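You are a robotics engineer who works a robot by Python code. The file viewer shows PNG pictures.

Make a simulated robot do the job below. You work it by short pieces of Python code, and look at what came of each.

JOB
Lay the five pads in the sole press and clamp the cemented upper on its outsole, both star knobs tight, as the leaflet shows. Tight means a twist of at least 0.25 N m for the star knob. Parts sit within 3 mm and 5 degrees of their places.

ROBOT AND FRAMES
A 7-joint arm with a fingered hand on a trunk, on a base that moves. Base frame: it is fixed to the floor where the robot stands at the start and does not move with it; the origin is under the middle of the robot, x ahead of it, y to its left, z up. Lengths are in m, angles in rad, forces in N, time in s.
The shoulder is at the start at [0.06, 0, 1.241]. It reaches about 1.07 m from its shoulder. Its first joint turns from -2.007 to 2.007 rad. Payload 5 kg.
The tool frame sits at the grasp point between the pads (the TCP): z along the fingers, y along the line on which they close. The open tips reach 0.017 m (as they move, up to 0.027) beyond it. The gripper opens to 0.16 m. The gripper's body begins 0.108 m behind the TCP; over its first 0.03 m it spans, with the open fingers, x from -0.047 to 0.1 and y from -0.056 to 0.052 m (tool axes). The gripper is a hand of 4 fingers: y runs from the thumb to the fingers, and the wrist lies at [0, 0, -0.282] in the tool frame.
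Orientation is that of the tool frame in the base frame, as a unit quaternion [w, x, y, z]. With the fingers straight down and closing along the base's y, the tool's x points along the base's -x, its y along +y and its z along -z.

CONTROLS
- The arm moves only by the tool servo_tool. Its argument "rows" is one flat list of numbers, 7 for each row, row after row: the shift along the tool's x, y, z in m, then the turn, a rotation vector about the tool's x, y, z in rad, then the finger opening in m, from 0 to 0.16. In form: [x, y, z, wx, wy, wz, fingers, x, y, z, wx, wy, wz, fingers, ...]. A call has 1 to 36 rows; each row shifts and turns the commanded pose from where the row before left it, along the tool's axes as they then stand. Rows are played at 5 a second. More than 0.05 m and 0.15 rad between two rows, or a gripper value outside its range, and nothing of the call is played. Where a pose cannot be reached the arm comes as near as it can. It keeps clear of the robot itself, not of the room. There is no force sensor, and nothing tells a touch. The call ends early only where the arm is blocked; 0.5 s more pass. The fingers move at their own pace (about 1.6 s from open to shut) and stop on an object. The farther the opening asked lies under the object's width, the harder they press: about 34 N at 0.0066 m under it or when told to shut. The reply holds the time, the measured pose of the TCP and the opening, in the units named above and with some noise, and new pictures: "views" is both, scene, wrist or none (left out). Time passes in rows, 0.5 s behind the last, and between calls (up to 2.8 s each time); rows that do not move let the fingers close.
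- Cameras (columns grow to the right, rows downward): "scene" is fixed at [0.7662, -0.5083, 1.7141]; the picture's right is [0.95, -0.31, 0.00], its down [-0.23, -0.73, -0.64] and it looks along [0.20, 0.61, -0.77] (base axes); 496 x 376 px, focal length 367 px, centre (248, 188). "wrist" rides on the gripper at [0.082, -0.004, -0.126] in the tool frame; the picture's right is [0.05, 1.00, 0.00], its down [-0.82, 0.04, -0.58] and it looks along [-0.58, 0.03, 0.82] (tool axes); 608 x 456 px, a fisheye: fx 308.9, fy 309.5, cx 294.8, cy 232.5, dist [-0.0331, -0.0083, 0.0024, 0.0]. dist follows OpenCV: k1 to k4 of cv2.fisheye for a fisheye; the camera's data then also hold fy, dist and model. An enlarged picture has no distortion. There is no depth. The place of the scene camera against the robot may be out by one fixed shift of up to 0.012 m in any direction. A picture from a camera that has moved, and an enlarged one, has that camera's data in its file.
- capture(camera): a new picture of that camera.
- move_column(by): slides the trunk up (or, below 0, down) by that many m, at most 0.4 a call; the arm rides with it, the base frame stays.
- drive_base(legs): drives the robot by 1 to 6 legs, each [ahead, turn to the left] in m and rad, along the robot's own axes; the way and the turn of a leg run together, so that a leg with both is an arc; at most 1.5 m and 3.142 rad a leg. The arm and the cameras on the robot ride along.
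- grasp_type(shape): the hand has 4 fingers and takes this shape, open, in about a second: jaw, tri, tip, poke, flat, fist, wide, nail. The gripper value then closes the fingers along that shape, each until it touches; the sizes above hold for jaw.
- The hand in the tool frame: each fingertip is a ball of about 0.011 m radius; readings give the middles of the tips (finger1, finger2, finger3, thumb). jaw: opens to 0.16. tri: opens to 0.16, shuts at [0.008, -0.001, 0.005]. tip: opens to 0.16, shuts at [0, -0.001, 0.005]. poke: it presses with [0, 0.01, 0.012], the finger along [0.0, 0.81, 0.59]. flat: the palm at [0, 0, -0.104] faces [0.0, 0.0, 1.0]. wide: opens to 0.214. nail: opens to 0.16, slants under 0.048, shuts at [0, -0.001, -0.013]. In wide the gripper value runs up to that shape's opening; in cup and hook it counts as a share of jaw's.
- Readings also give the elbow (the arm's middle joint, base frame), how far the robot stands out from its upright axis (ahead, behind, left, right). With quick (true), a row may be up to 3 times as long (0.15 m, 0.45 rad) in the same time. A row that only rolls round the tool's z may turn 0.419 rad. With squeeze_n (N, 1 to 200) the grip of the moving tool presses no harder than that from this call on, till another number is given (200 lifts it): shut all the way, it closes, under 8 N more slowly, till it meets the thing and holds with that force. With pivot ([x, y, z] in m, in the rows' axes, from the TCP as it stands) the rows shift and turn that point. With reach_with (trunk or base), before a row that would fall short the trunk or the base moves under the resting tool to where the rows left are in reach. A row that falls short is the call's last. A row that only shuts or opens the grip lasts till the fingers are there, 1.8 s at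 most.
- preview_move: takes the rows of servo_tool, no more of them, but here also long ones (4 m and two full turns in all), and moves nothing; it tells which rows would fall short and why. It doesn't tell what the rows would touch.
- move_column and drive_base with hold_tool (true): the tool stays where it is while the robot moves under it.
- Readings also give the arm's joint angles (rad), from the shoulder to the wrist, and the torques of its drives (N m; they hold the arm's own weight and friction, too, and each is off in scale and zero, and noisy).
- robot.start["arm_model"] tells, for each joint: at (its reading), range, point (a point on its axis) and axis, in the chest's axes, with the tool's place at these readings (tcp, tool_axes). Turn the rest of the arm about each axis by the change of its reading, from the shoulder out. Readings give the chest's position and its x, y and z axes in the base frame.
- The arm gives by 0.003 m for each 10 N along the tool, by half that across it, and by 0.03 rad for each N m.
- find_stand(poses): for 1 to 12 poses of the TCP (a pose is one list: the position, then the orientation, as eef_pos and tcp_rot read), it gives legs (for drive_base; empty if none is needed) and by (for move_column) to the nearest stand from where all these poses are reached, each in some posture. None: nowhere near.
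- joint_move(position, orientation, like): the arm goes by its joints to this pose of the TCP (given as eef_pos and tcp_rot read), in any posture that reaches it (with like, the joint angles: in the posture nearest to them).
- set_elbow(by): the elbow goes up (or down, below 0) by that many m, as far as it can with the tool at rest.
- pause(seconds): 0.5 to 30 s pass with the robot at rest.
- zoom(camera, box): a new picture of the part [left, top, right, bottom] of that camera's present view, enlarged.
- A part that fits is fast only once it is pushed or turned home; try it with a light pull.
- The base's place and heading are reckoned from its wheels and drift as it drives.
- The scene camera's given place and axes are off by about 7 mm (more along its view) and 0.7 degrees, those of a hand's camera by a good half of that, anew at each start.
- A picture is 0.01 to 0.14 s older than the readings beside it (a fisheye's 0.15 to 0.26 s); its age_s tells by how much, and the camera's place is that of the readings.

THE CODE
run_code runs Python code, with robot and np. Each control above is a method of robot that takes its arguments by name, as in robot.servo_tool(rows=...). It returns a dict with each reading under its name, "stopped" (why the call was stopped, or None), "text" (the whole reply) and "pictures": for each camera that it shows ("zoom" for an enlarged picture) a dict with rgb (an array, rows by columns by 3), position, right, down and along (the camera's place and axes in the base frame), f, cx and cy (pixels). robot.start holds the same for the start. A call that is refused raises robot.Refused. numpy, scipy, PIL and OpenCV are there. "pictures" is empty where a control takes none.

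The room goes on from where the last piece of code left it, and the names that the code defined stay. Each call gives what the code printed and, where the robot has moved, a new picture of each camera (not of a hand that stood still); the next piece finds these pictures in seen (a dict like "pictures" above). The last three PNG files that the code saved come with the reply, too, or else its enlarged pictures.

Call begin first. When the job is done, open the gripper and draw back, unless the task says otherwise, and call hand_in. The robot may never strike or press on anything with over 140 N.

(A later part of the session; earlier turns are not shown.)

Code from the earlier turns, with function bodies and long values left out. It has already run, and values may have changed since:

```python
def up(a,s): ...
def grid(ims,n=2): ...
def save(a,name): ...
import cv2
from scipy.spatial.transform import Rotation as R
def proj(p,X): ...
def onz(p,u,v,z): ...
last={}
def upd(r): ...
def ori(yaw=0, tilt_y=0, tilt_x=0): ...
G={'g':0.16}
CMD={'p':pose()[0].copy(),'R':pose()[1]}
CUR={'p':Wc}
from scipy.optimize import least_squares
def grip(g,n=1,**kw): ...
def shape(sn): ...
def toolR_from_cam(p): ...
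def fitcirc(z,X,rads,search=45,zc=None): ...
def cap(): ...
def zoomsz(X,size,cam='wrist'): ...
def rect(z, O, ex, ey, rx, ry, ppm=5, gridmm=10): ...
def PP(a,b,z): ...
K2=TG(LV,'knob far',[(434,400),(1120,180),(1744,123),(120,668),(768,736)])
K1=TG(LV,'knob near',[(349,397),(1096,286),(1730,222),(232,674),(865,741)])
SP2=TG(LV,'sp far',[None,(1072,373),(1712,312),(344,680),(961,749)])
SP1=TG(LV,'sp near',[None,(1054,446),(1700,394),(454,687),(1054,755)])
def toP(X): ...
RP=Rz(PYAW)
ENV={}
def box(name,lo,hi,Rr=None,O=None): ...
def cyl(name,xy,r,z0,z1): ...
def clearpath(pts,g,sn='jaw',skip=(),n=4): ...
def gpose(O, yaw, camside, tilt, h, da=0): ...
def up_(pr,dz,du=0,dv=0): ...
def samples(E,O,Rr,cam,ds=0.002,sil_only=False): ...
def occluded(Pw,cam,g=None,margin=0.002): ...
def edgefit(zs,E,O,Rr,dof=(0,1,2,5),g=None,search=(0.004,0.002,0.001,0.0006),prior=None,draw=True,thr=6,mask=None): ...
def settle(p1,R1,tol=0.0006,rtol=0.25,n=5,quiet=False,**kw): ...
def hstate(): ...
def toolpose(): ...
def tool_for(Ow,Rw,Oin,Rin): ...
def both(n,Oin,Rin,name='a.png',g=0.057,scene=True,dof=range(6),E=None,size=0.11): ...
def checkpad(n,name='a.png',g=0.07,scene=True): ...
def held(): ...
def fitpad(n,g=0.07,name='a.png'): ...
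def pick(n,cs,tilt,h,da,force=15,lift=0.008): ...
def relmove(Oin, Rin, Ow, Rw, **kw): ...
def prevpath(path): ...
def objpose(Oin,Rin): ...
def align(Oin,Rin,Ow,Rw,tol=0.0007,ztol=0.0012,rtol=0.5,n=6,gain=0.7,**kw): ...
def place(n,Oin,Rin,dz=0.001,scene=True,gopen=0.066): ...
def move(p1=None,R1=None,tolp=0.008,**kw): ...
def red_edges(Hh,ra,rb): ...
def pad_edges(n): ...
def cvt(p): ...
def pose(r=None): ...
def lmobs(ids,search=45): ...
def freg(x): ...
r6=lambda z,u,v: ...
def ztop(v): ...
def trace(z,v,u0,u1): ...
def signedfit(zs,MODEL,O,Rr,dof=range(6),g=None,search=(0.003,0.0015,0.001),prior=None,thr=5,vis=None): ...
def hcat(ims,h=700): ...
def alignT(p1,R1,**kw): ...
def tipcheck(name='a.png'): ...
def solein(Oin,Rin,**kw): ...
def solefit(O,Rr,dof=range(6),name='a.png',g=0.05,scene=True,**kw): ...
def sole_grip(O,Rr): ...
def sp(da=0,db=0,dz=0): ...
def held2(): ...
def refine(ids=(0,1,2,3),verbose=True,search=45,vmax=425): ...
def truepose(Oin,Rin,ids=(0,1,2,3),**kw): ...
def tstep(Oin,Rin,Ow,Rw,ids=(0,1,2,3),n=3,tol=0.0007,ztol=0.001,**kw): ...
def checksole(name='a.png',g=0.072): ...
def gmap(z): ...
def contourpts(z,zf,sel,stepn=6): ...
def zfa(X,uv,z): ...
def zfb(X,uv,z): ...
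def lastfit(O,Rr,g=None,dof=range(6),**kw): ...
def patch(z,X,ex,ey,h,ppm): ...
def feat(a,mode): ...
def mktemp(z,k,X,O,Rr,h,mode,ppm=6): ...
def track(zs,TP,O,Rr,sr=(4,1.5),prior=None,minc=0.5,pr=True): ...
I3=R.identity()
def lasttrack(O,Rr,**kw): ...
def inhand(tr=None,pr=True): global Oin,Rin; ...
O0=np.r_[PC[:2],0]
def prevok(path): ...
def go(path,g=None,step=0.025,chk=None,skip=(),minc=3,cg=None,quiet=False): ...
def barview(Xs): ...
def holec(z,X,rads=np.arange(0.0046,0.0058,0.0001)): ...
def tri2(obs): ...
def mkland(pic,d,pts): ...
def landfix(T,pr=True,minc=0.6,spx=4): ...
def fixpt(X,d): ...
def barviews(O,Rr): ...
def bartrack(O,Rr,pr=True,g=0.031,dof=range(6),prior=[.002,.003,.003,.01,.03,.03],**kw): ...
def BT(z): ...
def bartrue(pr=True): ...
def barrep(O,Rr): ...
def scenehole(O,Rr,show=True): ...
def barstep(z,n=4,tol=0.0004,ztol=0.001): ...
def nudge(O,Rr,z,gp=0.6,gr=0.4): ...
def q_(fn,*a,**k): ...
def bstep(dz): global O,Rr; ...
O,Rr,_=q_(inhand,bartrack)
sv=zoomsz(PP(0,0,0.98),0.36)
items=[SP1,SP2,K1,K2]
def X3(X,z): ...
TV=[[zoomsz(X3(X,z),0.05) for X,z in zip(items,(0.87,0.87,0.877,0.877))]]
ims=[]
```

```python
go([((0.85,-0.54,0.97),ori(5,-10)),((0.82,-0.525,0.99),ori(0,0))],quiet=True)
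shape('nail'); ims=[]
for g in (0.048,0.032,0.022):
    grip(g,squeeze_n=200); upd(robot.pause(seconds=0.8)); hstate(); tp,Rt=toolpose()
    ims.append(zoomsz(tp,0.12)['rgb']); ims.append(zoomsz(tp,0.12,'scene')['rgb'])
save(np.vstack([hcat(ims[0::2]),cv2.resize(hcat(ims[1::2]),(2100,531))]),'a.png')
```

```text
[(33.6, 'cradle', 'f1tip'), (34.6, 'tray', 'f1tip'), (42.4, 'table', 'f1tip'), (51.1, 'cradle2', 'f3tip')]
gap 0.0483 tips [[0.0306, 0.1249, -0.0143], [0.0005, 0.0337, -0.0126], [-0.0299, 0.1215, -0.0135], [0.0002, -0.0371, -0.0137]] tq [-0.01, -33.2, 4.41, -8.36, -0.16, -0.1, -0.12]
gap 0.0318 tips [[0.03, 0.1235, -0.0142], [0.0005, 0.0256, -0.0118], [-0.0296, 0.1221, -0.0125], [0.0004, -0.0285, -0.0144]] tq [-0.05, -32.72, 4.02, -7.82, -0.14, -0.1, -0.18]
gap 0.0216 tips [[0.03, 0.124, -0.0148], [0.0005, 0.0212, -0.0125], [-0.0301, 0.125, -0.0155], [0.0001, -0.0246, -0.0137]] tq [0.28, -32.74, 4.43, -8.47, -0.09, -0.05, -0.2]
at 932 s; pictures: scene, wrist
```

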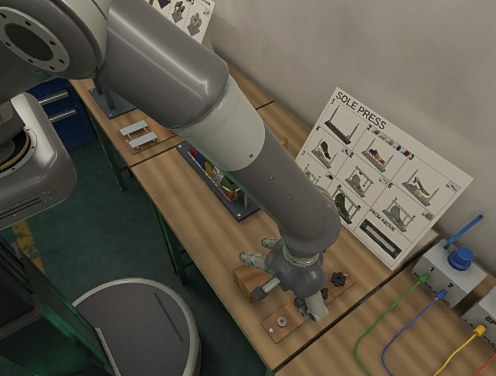

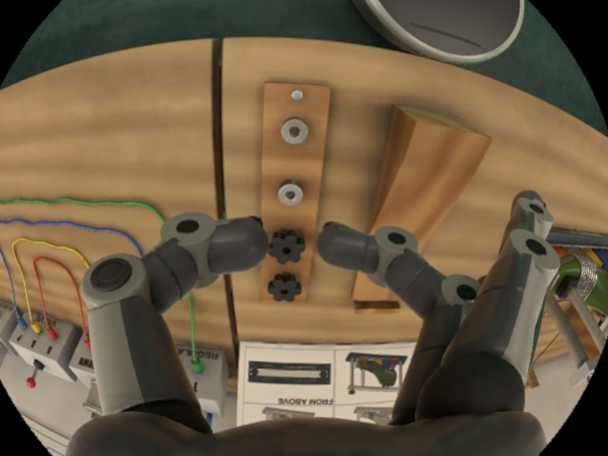

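View /workdir/runs/start0/a.png

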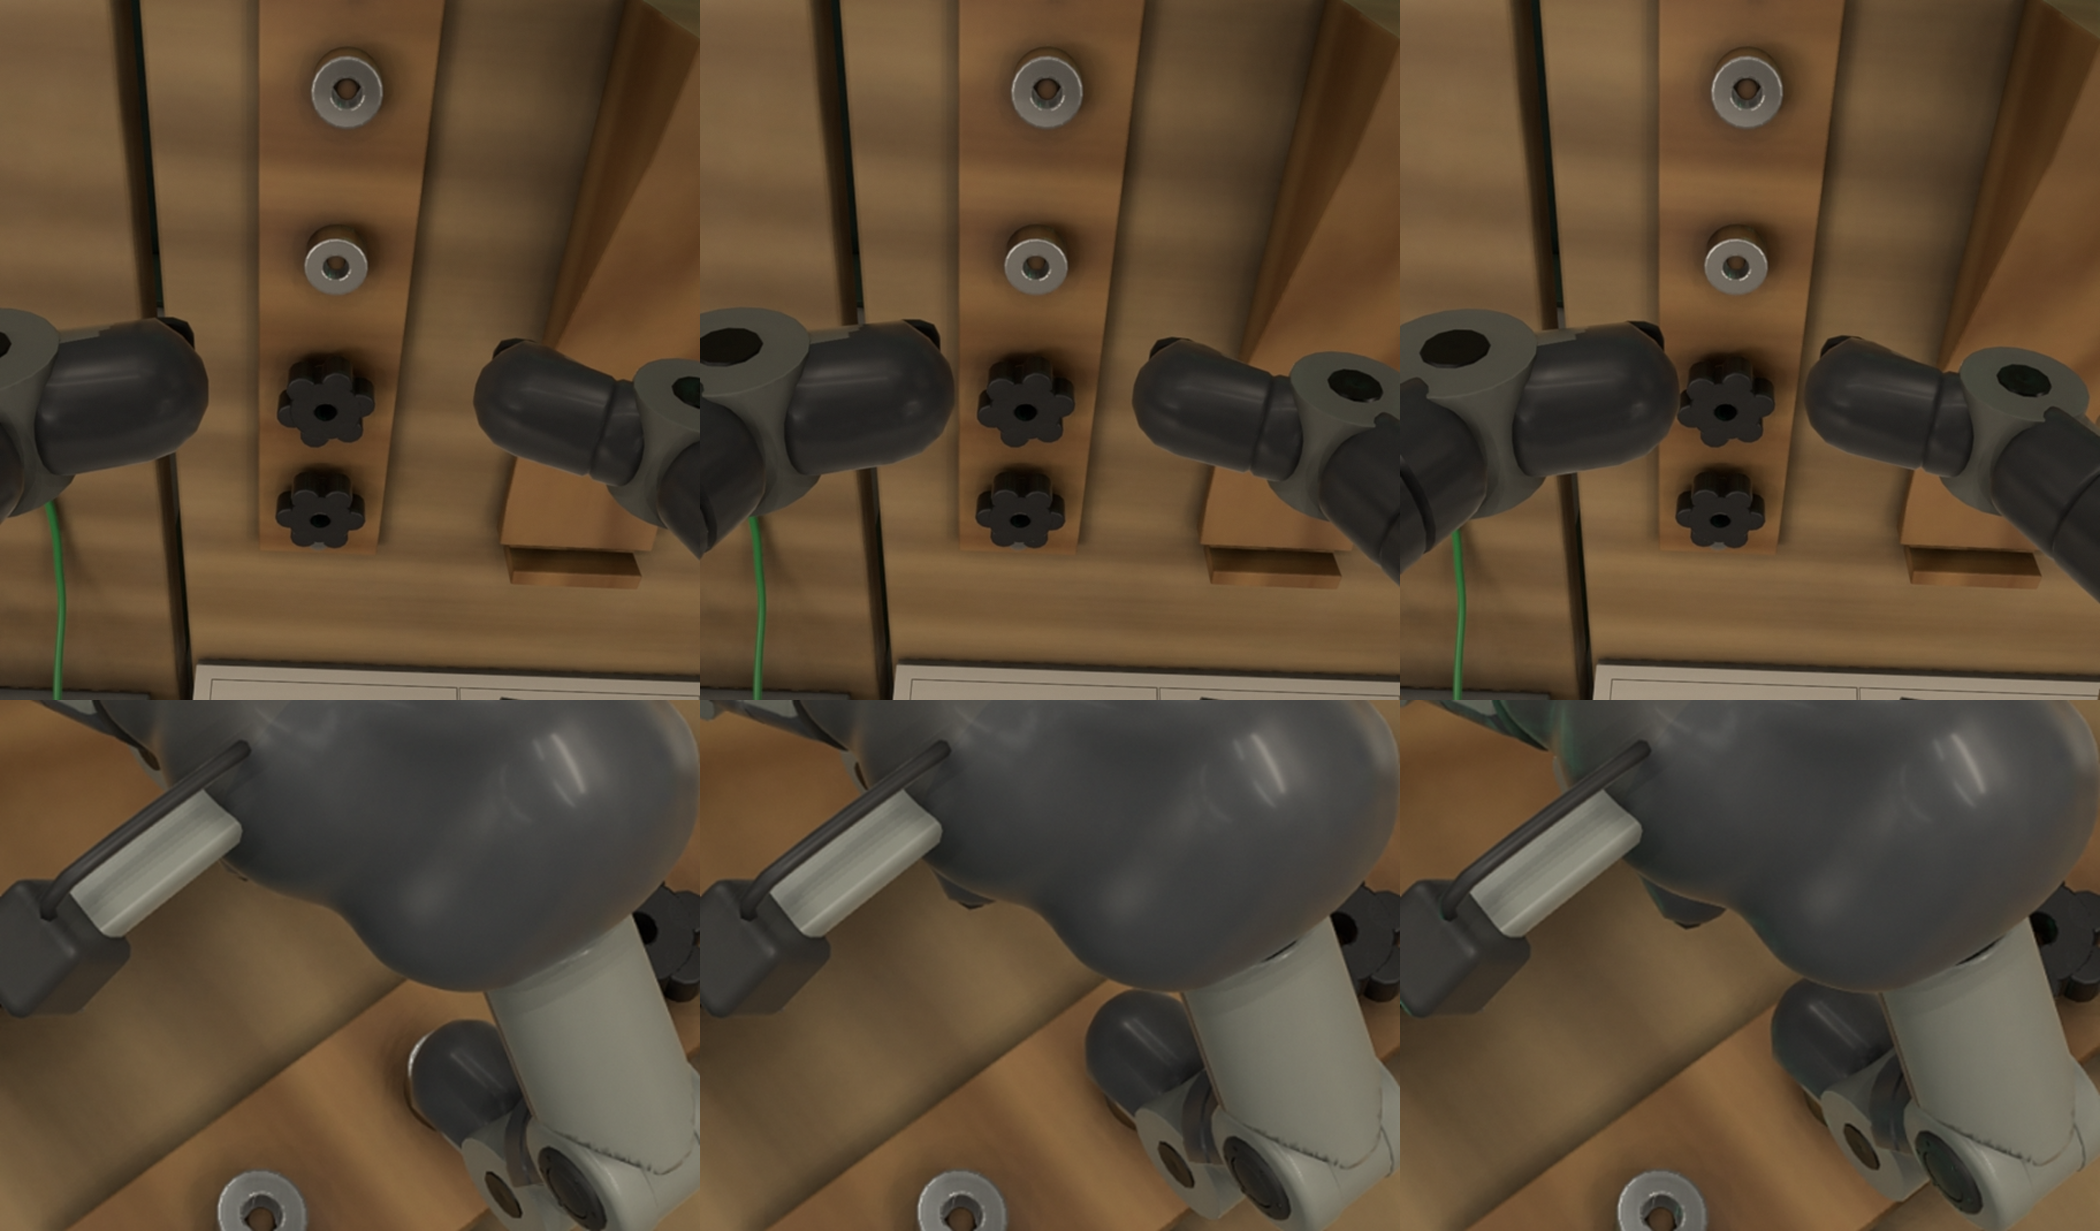

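```python
shape('tip'); grip(0.05,squeeze_n=200)
del ENV['tray']; box('tray',(0.765,-0.553,0.85),(1.027,-0.497,0.857))
SPz=0.869; S1=np.array([0.8055,-0.5247,SPz]); S2=np.array([0.8655,-0.5249,SPz]); K1=np.array([0.9262,-0.5256,0.875]); K2=np.array([0.986,-0.5254,0.875])
cyl('k1',K1[:2],0.019,0.857,0.875); cyl('k2',K2[:2],0.019,0.857,0.875); cyl('s2',S2[:2],0.011,0.857,0.869)
Rs=ori(-180,0)
go([((0.83,-0.52,1.0),ori(-90,0)),((0.8055,-0.5247,0.96),Rs),((0.8055,-0.5247,0.905),Rs)],g=0.04,quiet=True)
upd(robot.pause(seconds=0.6)); tp,Rt=toolpose(); hstate(); print(tp,last.get('joint_angles',None),[k for k in last])
z=zoomsz(S1,0.05); b=fitcirc(z,S1,[0.0104,0.0107,0.011],search=40); print(b[2],onz(z,*b[1],SPz))
clearpath([(CMD['p'],CMD['R']),((0.8055,-0.5247,0.874),Rs)],0.04,'tip')
save(z['rgb'],'b.png')
```

```text
[(21.2, 'cradle', 'th'), (31.1, 'tray', 'f2tip'), (37.0, 'table', 'f2tip'), (52.9, 's2', 'f2tip')]
gap 0.0402 tips [[0.0298, 0.123, -0.013], [0.0002, 0.0307, 0.0059], [-0.0306, 0.1248, -0.015], [0.0009, -0.0328, 0.0039]] tq [0.14, -34.6, -5.93, -6.96, -0.13, -0.3, -0.21]
[ 0.8063 -0.5266  0.9061] None ['stopped', 'text', 'time_s', 'eef_pos', 'tcp_rot', 'finger_gap', 'shape', 'fingertips', 'joint angles', 'joint torques', 'elbow', 'trunk travel left (down, up)', 'robot x, y, heading', 'stands out', 'chest position', 'chest axes', 'pictures', "joints allow a turn about the tool's z of", 'out of reach, approached as far as the arm can']
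0.011 [ 0.8049 -0.5251  0.869 ]
[(0.3, 'tray', 'f2tip'), (3.5, 'cradle', 'th'), (6.0, 'table', 'f2tip'), (44.8, 's2', 'thtip')]
at 944 s; pictures: scene, wrist, b.png
```

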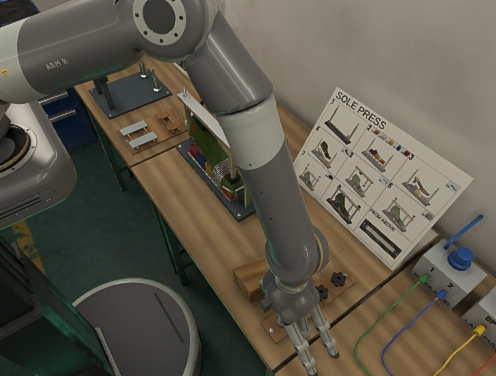

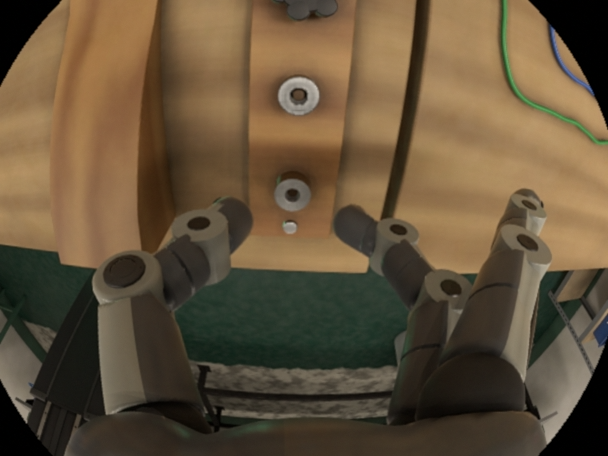

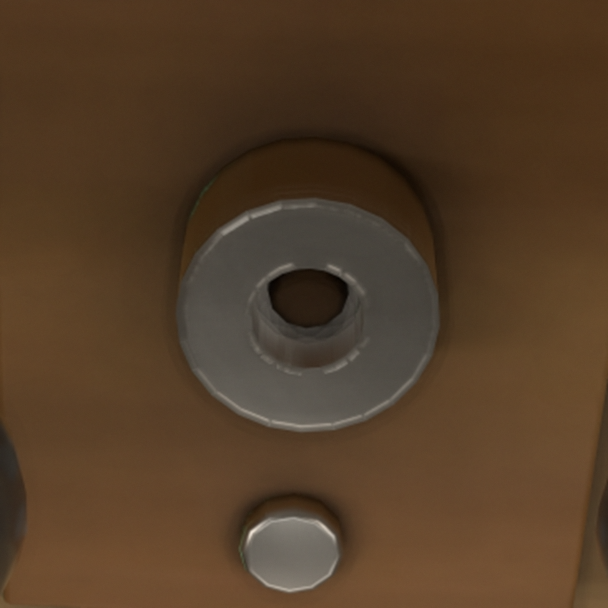

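```python
def ufit(z,MODEL,O,Rr,dof=range(5),search=(0.002,0.001,0.0006),prior=(.003,.003,.003,.1,.1,.1),g=None,sn='tip',thr=2.0,pr=True,mask=None):
    # unsigned colour-edge fit; MODEL=(P,T); turns are about bench axes
    O=np.array(O,float); O0,R0=O.copy(),Rr; Pm,Tm=MODEL; dof=list(dof); prior=np.array(prior)
    im=cv2.GaussianBlur(255*(z['rgb'].astype(np.float32)/255)**0.6,(0,0),1.0)
    for sr in search:
        Pw=O+Rr.apply(Pm); uv=proj(z,Pw); t_=proj(z,Pw+Rr.apply(Tm)*0.0005)-uv; t_/=np.linalg.norm(t_,axis=1)[:,None]; N=np.stack([-t_[:,1],t_[:,0]],1)
        ppm=z['f']/np.median((Pw-z['position'])@z['along']); rr=max(3,int(sr*ppm)); ss=np.arange(-rr-1,rr+1.5,0.5); H,W=im.shape[:2]
        keep=(uv[:,0]>rr+4)&(uv[:,0]<W-rr-4)&(uv[:,1]>rr+4)&(uv[:,1]<H-rr-4)
        if mask is not None: keep&=mask(Pw)
        prof=0
        for off in (-2,0,2):
            Q=(uv+off*t_)[:,None,:]+N[:,None,:]*ss[None,:,None]-0.5; prof=prof+cv2.remap(im,Q[...,0].astype(np.float32),Q[...,1].astype(np.float32),cv2.INTER_LINEAR)/3
        df=prof[:,4:]-prof[:,:-4]; gr=np.abs(df.mean(2))*CW[0]+np.abs(df[...,0]-df[...,2])*CW[1]+np.abs(df[...,0]-df[...,1])*CW[2]; s_=ss[2:-2]
        j=(gr*(1-0.4*np.abs(s_)/rr)).argmax(1); keep&=gr[np.arange(len(j)),j]>thr
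        Pp,uo,Nn=Pm[keep],(uv+N*s_[j][:,None])[keep],N[keep]
        def mk(x):
            d=np.zeros(6); d[dof]=x; return O+d[:3],R.from_rotvec(d[3:])*Rr
        def f(x):
            o,r_=mk(x); return np.r_[((proj(z,o+r_.apply(Pp))-uo)*Nn).sum(1)/ppm/0.00015,np.r_[o-O0,(r_*R0.inv()).as_rotvec()]/prior]
        s=least_squares(f,np.zeros(len(dof)),loss='cauchy',f_scale=max(1,sr/0.00015/5),x_scale=0.001); O,Rr=mk(s.x)
    e=np.abs(s.fun[:-6])*0.15; out=np.clip(255*(z['rgb']/255.)**0.6,0,255).astype(np.uint8)
    for u,v in uo: cv2.circle(out,(int(u),int(v)),1,(255,0,255),-1)
    for u,v in proj(z,O+Rr.apply(Pm)): cv2.circle(out,(int(u),int(v)),0,(0,255,0),-1)
    if pr: print('ufit',O,'axis tilt u,v deg',np.degrees(Rr.apply([0,0,1])[:2]).round(1),'n',len(Pp),'med',np.median(e).round(2),'inl',(e<0.2).mean().round(2))
    return O,Rr,out
CW=[0.3,1.0,0.0]
def spmodel(O,Rr,cam):
    c=Rr.inv().apply(cam-O); a0=np.arctan2(c[1],c[0]); P=[];T=[]
    for t in np.linspace(0,2*np.pi,72,endpoint=False):
        if abs(np.sin(t))>0.93 and G['g']<0.025: continue
        near=np.cos(t)>0.1; r_=0.0109 if near else 0.0108
        P.append([r_*np.cos(a0+t),r_*np.sin(a0+t),-0.0005 if near else -0.0002]); T.append([-np.sin(a0+t),np.cos(a0+t),0])
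        if np.cos(t)>0.35: P.append([0.0109*np.cos(a0+t),0.0109*np.sin(a0+t),-0.0116]); T.append([-np.sin(a0+t),np.cos(a0+t),0])
    return np.array(P),np.array(T)
def sptrack(O,Rr,pr=True,**kw):
    z=zoomsz(O-[0,0,0.004],0.035); o,r_,im=ufit(z,spmodel(O,Rr,z['position']),O,Rr,pr=pr,**kw); return o,r_,[im]
o,r_,ims=sptrack([0.8049,-0.5251,0.869]*np.ones(3),I3,dof=range(3))
Pg=np.r_[o[:2],0.8745]
move(Pg+[0,0,0.008],Rs,g=0.034,step=0.008,quiet=True); alignT(Pg+[0,0,0.006],Rs)
upd(robot.pause(seconds=0.5)); tp,Rt=toolpose(); o,r_,ims2=sptrack(o,I3,dof=range(3)); print('in tool',Rt.inv().apply(o-tp)); hstate()
save(hcat(ims+ims2),'a.png')
```

```text
ufit [ 0.8068 -0.525   0.873 ] axis tilt u,v deg [0. 0.] n 99 med 0.03 inl 0.88
aligned 6 mm [-0.  -0.   1.5] deg [ 0.04 -0.17  0.02]
ufit [ 0.807  -0.5249  0.8733] axis tilt u,v deg [0. 0.] n 99 med 0.04 inl 0.93
in tool [ 0.0001 -0.0001  0.0087]
gap 0.0332 tips [[0.03, 0.124, -0.0154], [-0.0003, 0.0268, 0.0058], [-0.0299, 0.1229, -0.0125], [0.0004, -0.0284, 0.0037]] tq [0.0, -34.72, -5.31, -6.89, -0.08, -0.33, -0.19]
at 951 s; pictures: scene, wrist, a.png
```

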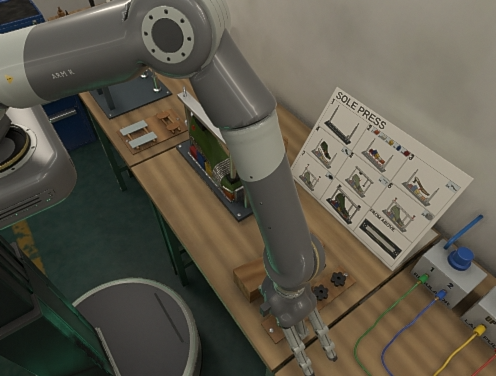

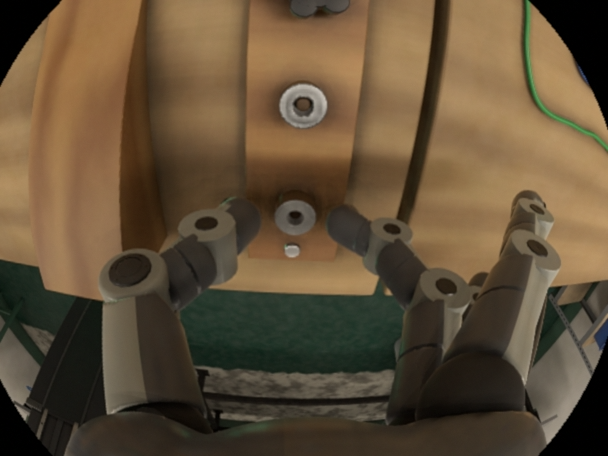

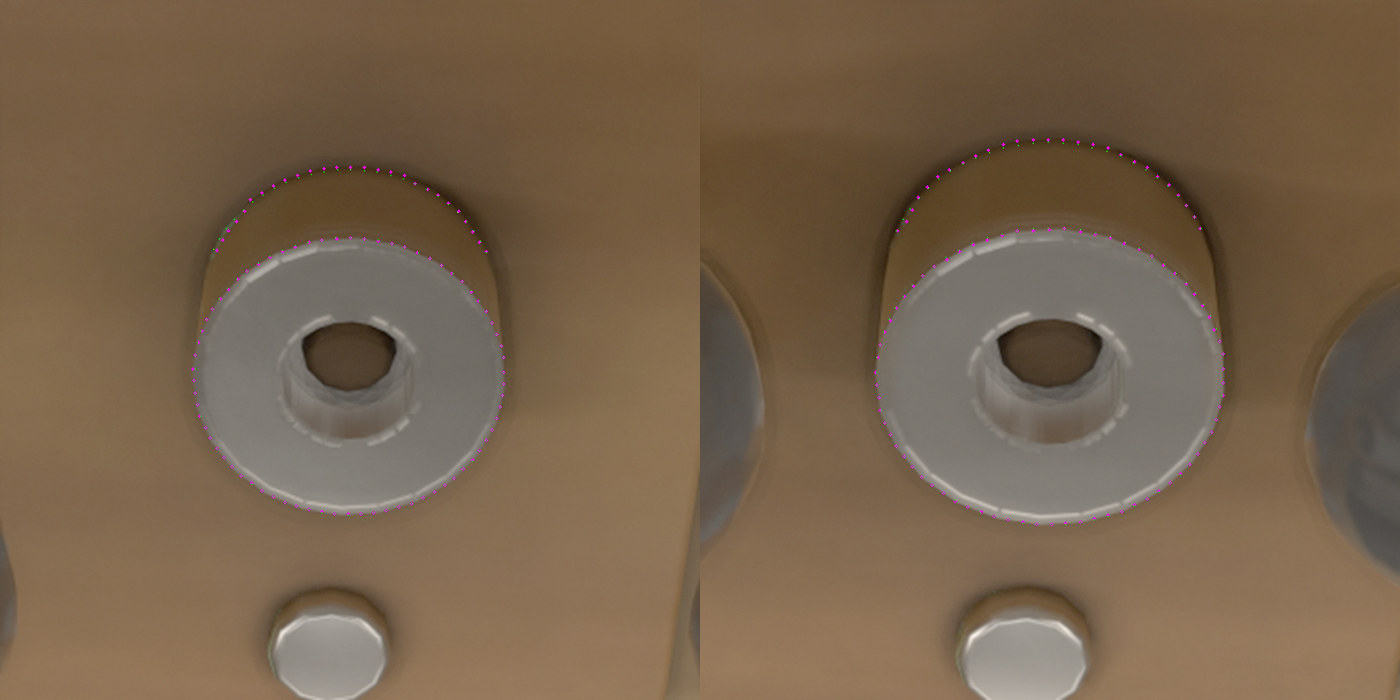

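```python
_sp=spmodel
def spmodel(O,Rr,cam):
    P,T=_sp(O,Rr,cam); return P*1.018,T
o,r_,ims=sptrack(o+[-0.0015,0,-0.0025],I3,dof=range(3)); print('in tool',Rt.inv().apply(o-tp))
e=o-tp; move(CMD['p']+[e[0],e[1],-0.004],sync=0,quiet=True,step=0.002)
for i in range(4):
    upd(robot.pause(seconds=0.5)); tp,Rt=toolpose(); o,r_,ims=sptrack(o,I3,dof=range(3),pr=False); print('in tool',(Rt.inv().apply(o-tp)*1000).round(1),'cmd-meas',((CMD['p']-pose()[0])*1000).round(1)); hstate()
    e=o-tp
    if -e[2]<0.0052: break
    move(CMD['p']+[0.6*e[0],0.6*e[1],-min(0.002,-e[2]-0.0043)],sync=0,quiet=True,step=0.002)
save(hcat(ims+[zoomsz(tp,0.09)['rgb']]),'a.png')
```

```text
ufit [ 0.8054 -0.525   0.8709] axis tilt u,v deg [0. 0.] n 99 med 0.04 inl 0.91
in tool [-0.0014  0.      0.0111]
in tool [-0.1 -0.4  7.7] cmd-meas [0.7 0.9 0.7]
gap 0.0332 tips [[0.03, 0.124, -0.0154], [-0.0003, 0.0268, 0.0058], [-0.0299, 0.1229, -0.0125], [0.0004, -0.0284, 0.0037]] tq [-0.32, -34.67, -5.11, -6.7, -0.15, -0.28, -0.14]
in tool [ 0.5 -0.1  5.7] cmd-meas [0.5 0.1 0.7]
gap 0.0329 tips [[0.03, 0.124, -0.0154], [-0.0003, 0.0268, 0.0058], [-0.0299, 0.1229, -0.0125], [0.0004, -0.0284, 0.0037]] tq [0.12, -33.64, -5.53, -6.29, -0.18, -0.29, -0.1]
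in tool [ 0.3 -0.1  5.7] cmd-meas [ 0.7  0.  -0.9]
gap 0.0327 tips [[0.03, 0.124, -0.0154], [-0.0003, 0.0268, 0.0058], [-0.0299, 0.1229, -0.0125], [0.0004, -0.0284, 0.0037]] tq [-0.07, -32.43, -4.14, -5.92, 0.0, -0.26, -0.17]
in tool [ 0.3 -0.5  5.3] cmd-meas [ 0.4  0.5 -1.9]
gap 0.0337 tips [[0.03, 0.124, -0.0154], [-0.0003, 0.0268, 0.0058], [-0.0298, 0.1254, -0.0152], [0.0004, -0.0284, 0.0037]] tq [-0.14, -31.31, -3.78, -6.88, -0.1, -0.4, -0.26]
at 956 s; pictures: scene, wrist, a.png
```

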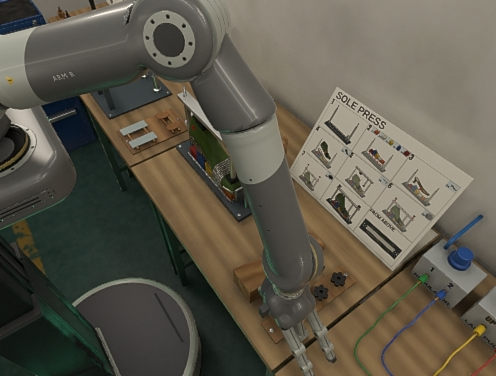

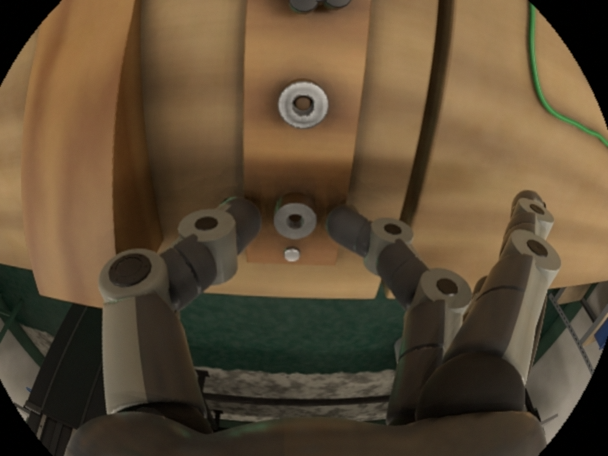

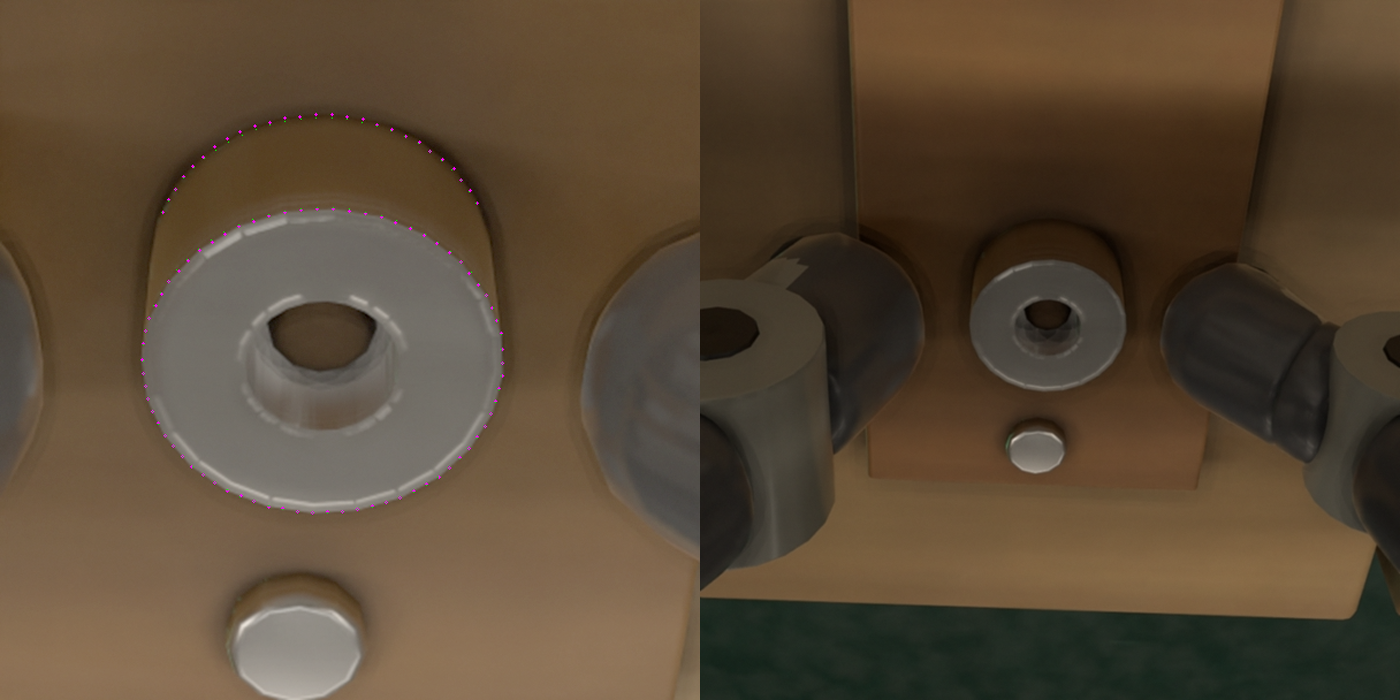

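```python
move(CMD['p']+[0,0,0.0008],sync=0,quiet=True)
grip(0.0,squeeze_n=6); upd(robot.pause(seconds=1.5)); hstate()
grip(0.0,squeeze_n=12); upd(robot.pause(seconds=1.5)); hstate()
tp,Rt=toolpose(); o,r_,ims=sptrack(o,I3); Oin=Rt.inv().apply(o-tp); Rin=Rt.inv()*r_; print(Oin*1000)
move(CMD['p']+[0,0,0.009],sync=0,quiet=True,step=0.003)
o,r_,ims2=inhand(sptrack); hstate(); upd(robot.pause(seconds=1.5)); o,r_,ims2=inhand(sptrack); print(Oin*1000)
save(hcat(ims+ims2),'a.png')
```

```text
gap 0.0199 tips [[0.0296, 0.0979, 0.0033], [0.0008, 0.0182, 0.0063], [-0.0307, 0.0972, 0.0043], [-0.0003, -0.0254, 0.004]] tq [-0.23, -30.02, -3.51, -4.99, -0.14, 0.26, -0.15]
gap 0.019 tips [[0.03, 0.0944, 0.0038], [0.0008, 0.0182, 0.0063], [-0.0298, 0.094, 0.0047], [-0.0003, -0.0254, 0.004]] tq [-0.29, -30.1, -3.09, -5.01, -0.14, 0.24, -0.11]
ufit [ 0.8061 -0.5225  0.8707] axis tilt u,v deg [-1.7  1.6] n 80 med 0.03 inl 0.99
[-0.6659 -2.1224  4.3018]
ufit [ 0.8089 -0.5176  0.8867] axis tilt u,v deg [-3.  11.9] n 31 med 0.17 inl 0.58
in-hand change mm [ 3.11 -4.61 -7.5 ] deg [-10.56   1.31  -0.15]
gap 0.0129 tips [[0.0297, 0.1104, -0.0039], [-0.0002, 0.0108, 0.0041], [-0.0295, 0.1092, -0.0044], [0.0006, -0.0179, 0.0025]] tq [-0.07, -30.22, -4.4, -5.17, -0.14, -0.12, -0.1]
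ufit [ 0.8147 -0.5154  0.895 ] axis tilt u,v deg [-1.4 18.7] n 44 med 0.28 inl 0.41
in-hand change mm [ 6.   -2.29 -8.23] deg [-7.13 -1.73 -0.15]
[  8.4451  -9.0223 -11.4217]
at 966 s; pictures: scene, wrist, a.png
```

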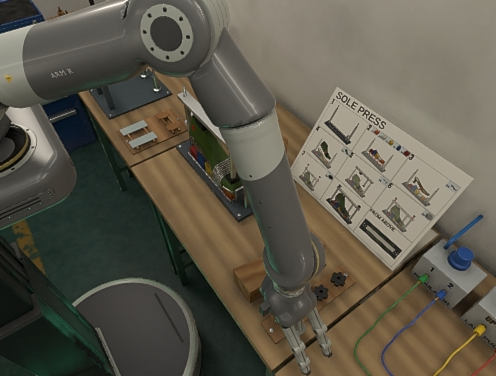

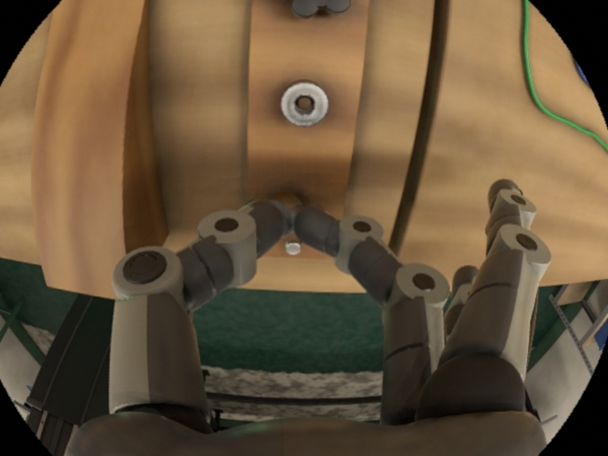

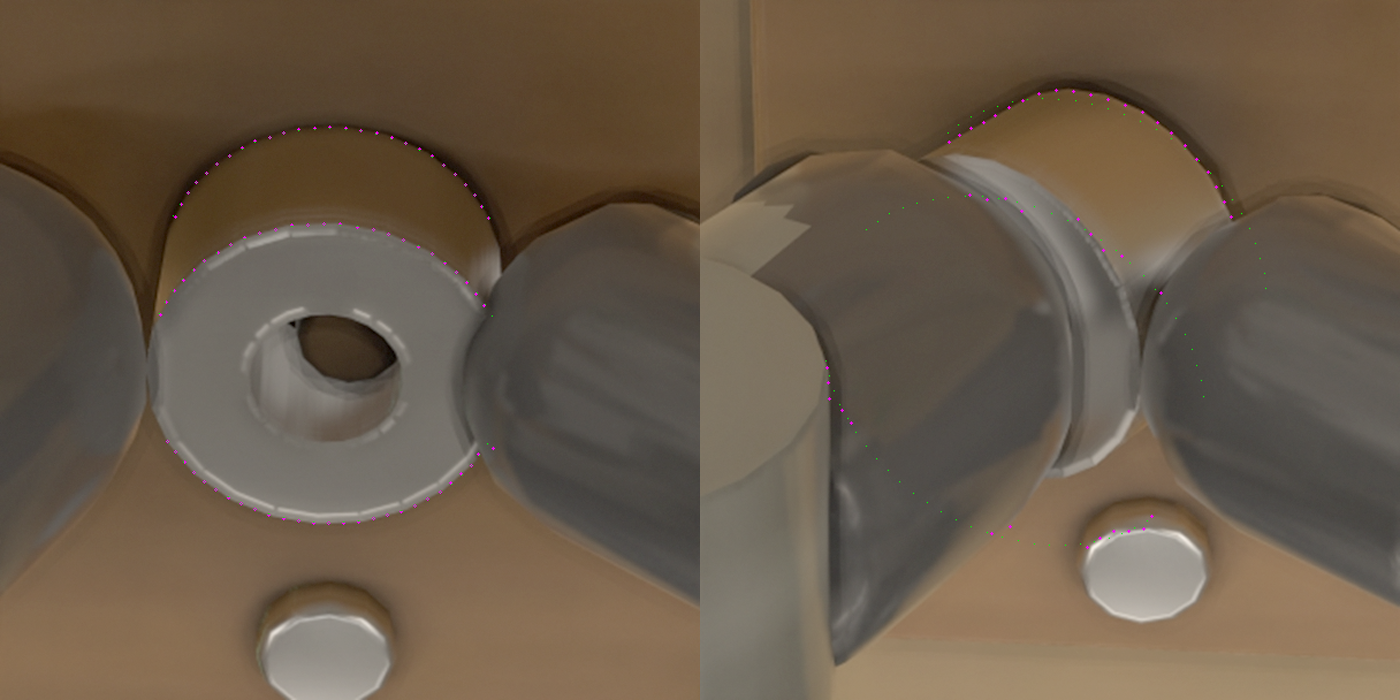

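```python
grip(0.0,squeeze_n=2); upd(robot.pause(seconds=0.6))
ims=[]
for g in (0.017,0.021,0.026,0.034):
    grip(g,n=2); cap(); ims.append(zoomsz((0.806,-0.524,0.868),0.06)['rgb']); hstate()
save(grid(ims,2),'a.png')
```

```text
gap 0.0192 tips [[0.0303, 0.1245, -0.0143], [-0.0002, 0.0188, 0.0059], [-0.0301, 0.1235, -0.0144], [0.0001, -0.0207, 0.0033]] tq [0.41, -31.58, -5.94, -6.52, -0.14, -0.59, -0.2]
gap 0.0221 tips [[0.0303, 0.1245, -0.0143], [-0.0006, 0.0218, 0.0061], [-0.0301, 0.1235, -0.0144], [-0.0008, -0.024, 0.0036]] tq [-0.13, -34.74, -5.61, -6.41, -0.07, -0.37, -0.21]
gap 0.0268 tips [[0.0303, 0.1245, -0.0143], [0.0003, 0.024, 0.0062], [-0.0301, 0.1235, -0.0144], [-0.0004, -0.0248, 0.004]] tq [-0.4, -34.72, -5.14, -6.84, -0.09, -0.28, -0.16]
gap 0.0346 tips [[0.0303, 0.1245, -0.0143], [0.0002, 0.0285, 0.0056], [-0.0301, 0.1235, -0.0144], [0.0001, -0.0292, 0.0038]] tq [-0.02, -34.2, -5.32, -6.46, -0.14, -0.3, -0.12]
at 970 s; pictures: scene, wrist, a.png
```

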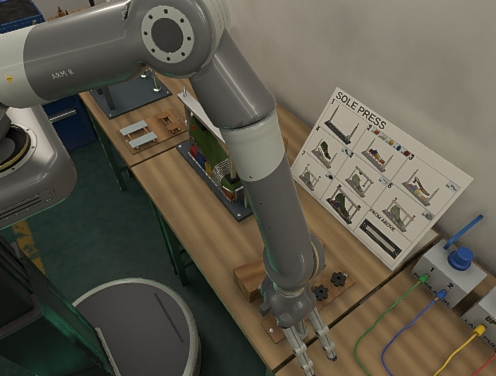

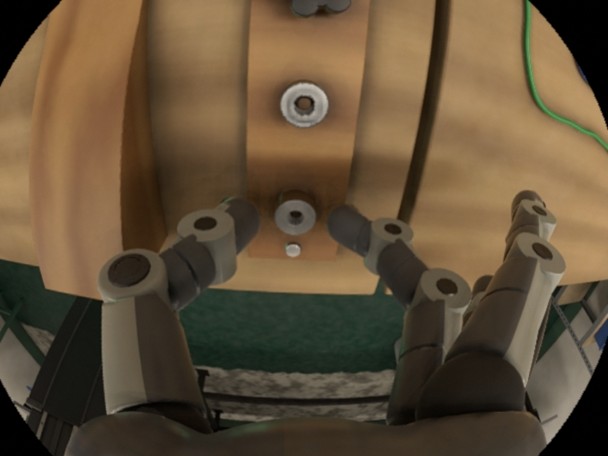

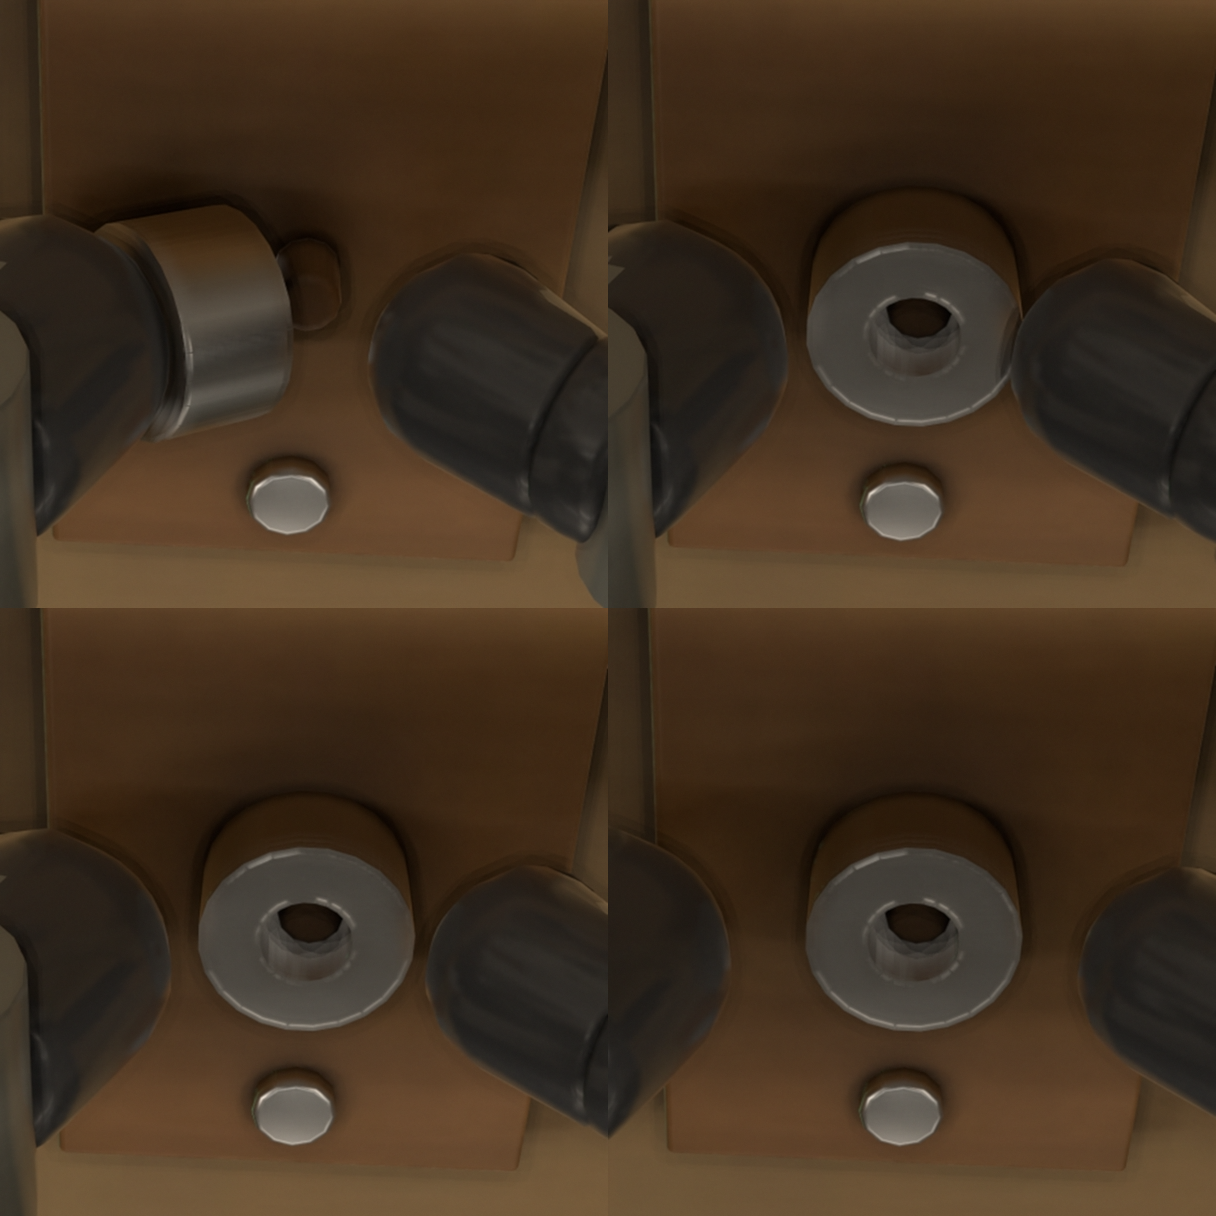

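```python
def spcentre(o,ztool,y=-0.0003,n=6,tol=0.00035):
    for i in range(n):
        upd(robot.pause(seconds=0.5)); tp,Rt=toolpose(); o,r_,ims=sptrack(o,I3,dof=range(3),pr=False); it=Rt.inv().apply(o-tp)
        e=it-np.array([0,y,ztool]); print('in tool',(it*1000).round(1),'cmd-meas',((CMD['p']-pose()[0])*1000).round(1),'J2',last['joint torques'][1])
        if np.abs(e).max()<tol or i==n-1: break
        ew=Rt.apply(e); gn=1.0 if np.abs(e).max()>0.002 else 0.6
        move(CMD['p']+gn*ew,sync=0,quiet=True,step=0.002,hold=1)
    return o
grip(0.028,squeeze_n=200)
o=spcentre(np.array([0.8054,-0.525,0.8709]),0.0063)
hstate()
grip(0.0,squeeze_n=8); upd(robot.pause(seconds=1.5)); hstate()
tp,Rt=toolpose(); o,r_,ims=sptrack(o,I3); Oin=Rt.inv().apply(o-tp); Rin=Rt.inv()*r_; print(Oin*1000)
save(hcat(ims+[zoomsz(tp,0.06)['rgb']]),'a.png')
```

```text
in tool [-1.4 -1.  11.3] cmd-meas [-0.9  0.9  1.3] J2 -34.24
in tool [ 0.1 -0.2  6.4] cmd-meas [ 0.5 -0.2  1.3] J2 -34.54
gap 0.028 tips [[0.0303, 0.1245, -0.0143], [0.0003, 0.0255, 0.0065], [-0.0301, 0.1241, -0.0149], [0.0002, -0.0264, 0.0041]] tq [0.05, -34.54, -5.4, -6.92, -0.1, -0.24, -0.15]
gap 0.0181 tips [[0.03, 0.1005, 0.003], [0.0006, 0.0194, 0.0061], [-0.0299, 0.1007, 0.0022], [0.0004, -0.02, 0.0039]] tq [-0.2, -34.2, -5.41, -6.75, -0.14, -0.21, -0.19]
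ufit [ 0.8059 -0.5237  0.8716] axis tilt u,v deg [-2.   1.8] n 79 med 0.03 inl 0.96
[ 0.5587 -0.5176  5.3064]
at 976 s; pictures: scene, wrist, a.png
```

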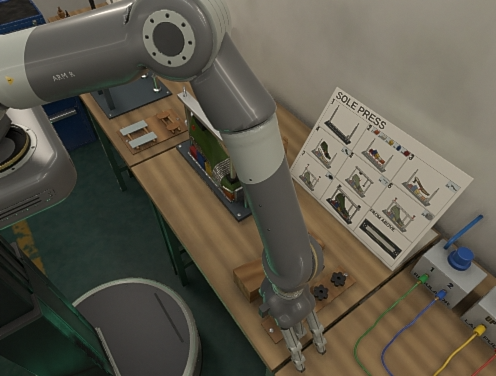

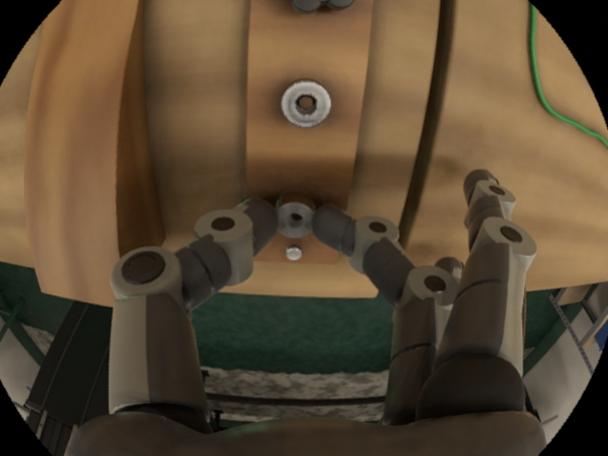

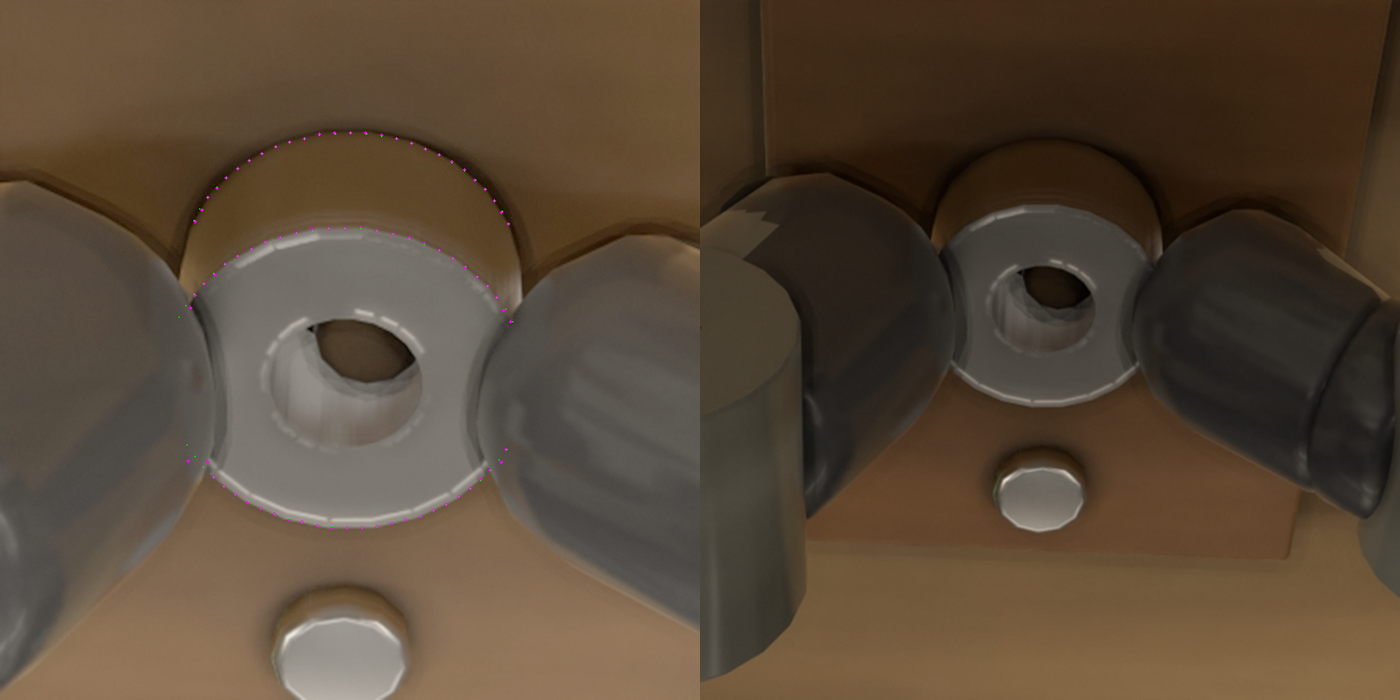

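```python
def sptrack(O,Rr,pr=True,**kw):
    z=zoomsz(O-[0,0,0.004],0.035); Rt=toolR_from_cam(CUR['p'])
    P,T=spmodel(O,Rr,z['position'])
    def mask(Pw):
        if G['g']>0.025: return np.ones(len(Pw),bool)
        l=Rt.inv().apply(Pw-O); return (np.abs(l[:,1])<0.0082)|(l[:,2]>0.006)
    o,r_,im=ufit(z,(P,T),O,Rr,pr=pr,mask=mask,**kw); return o,r_,[im]
allim=[]
for dz,dv in ((0.0015,-0.0007),(0.002,0),(0.003,0),(0.005,0)):
    move(CMD['p']+[0,dv,dz],sync=0,quiet=True,step=0.002,hold=1)
    o,r_,ims=inhand(sptrack); allim+=ims; print(Oin*1000,last['finger_gap'])
    if np.degrees(np.arccos(r_.apply([0,0,1])[2]))>6 or last['finger_gap']<0.0165: print('tilting'); break
save(grid(allim+[allim[-1]]*(4-len(allim)),2),'a.png')
```

```text
ufit [ 0.8048 -0.5229  0.8719] axis tilt u,v deg [-0.6 10.4] n 67 med 0.03 inl 0.99
in-hand change mm [-0.57 -0.98  0.63] deg [-8.6  -1.39 -0.06]
[-0.0147 -1.4955  5.9315] 0.0179
tilting
at 977 s; pictures: scene, wrist, a.png
```

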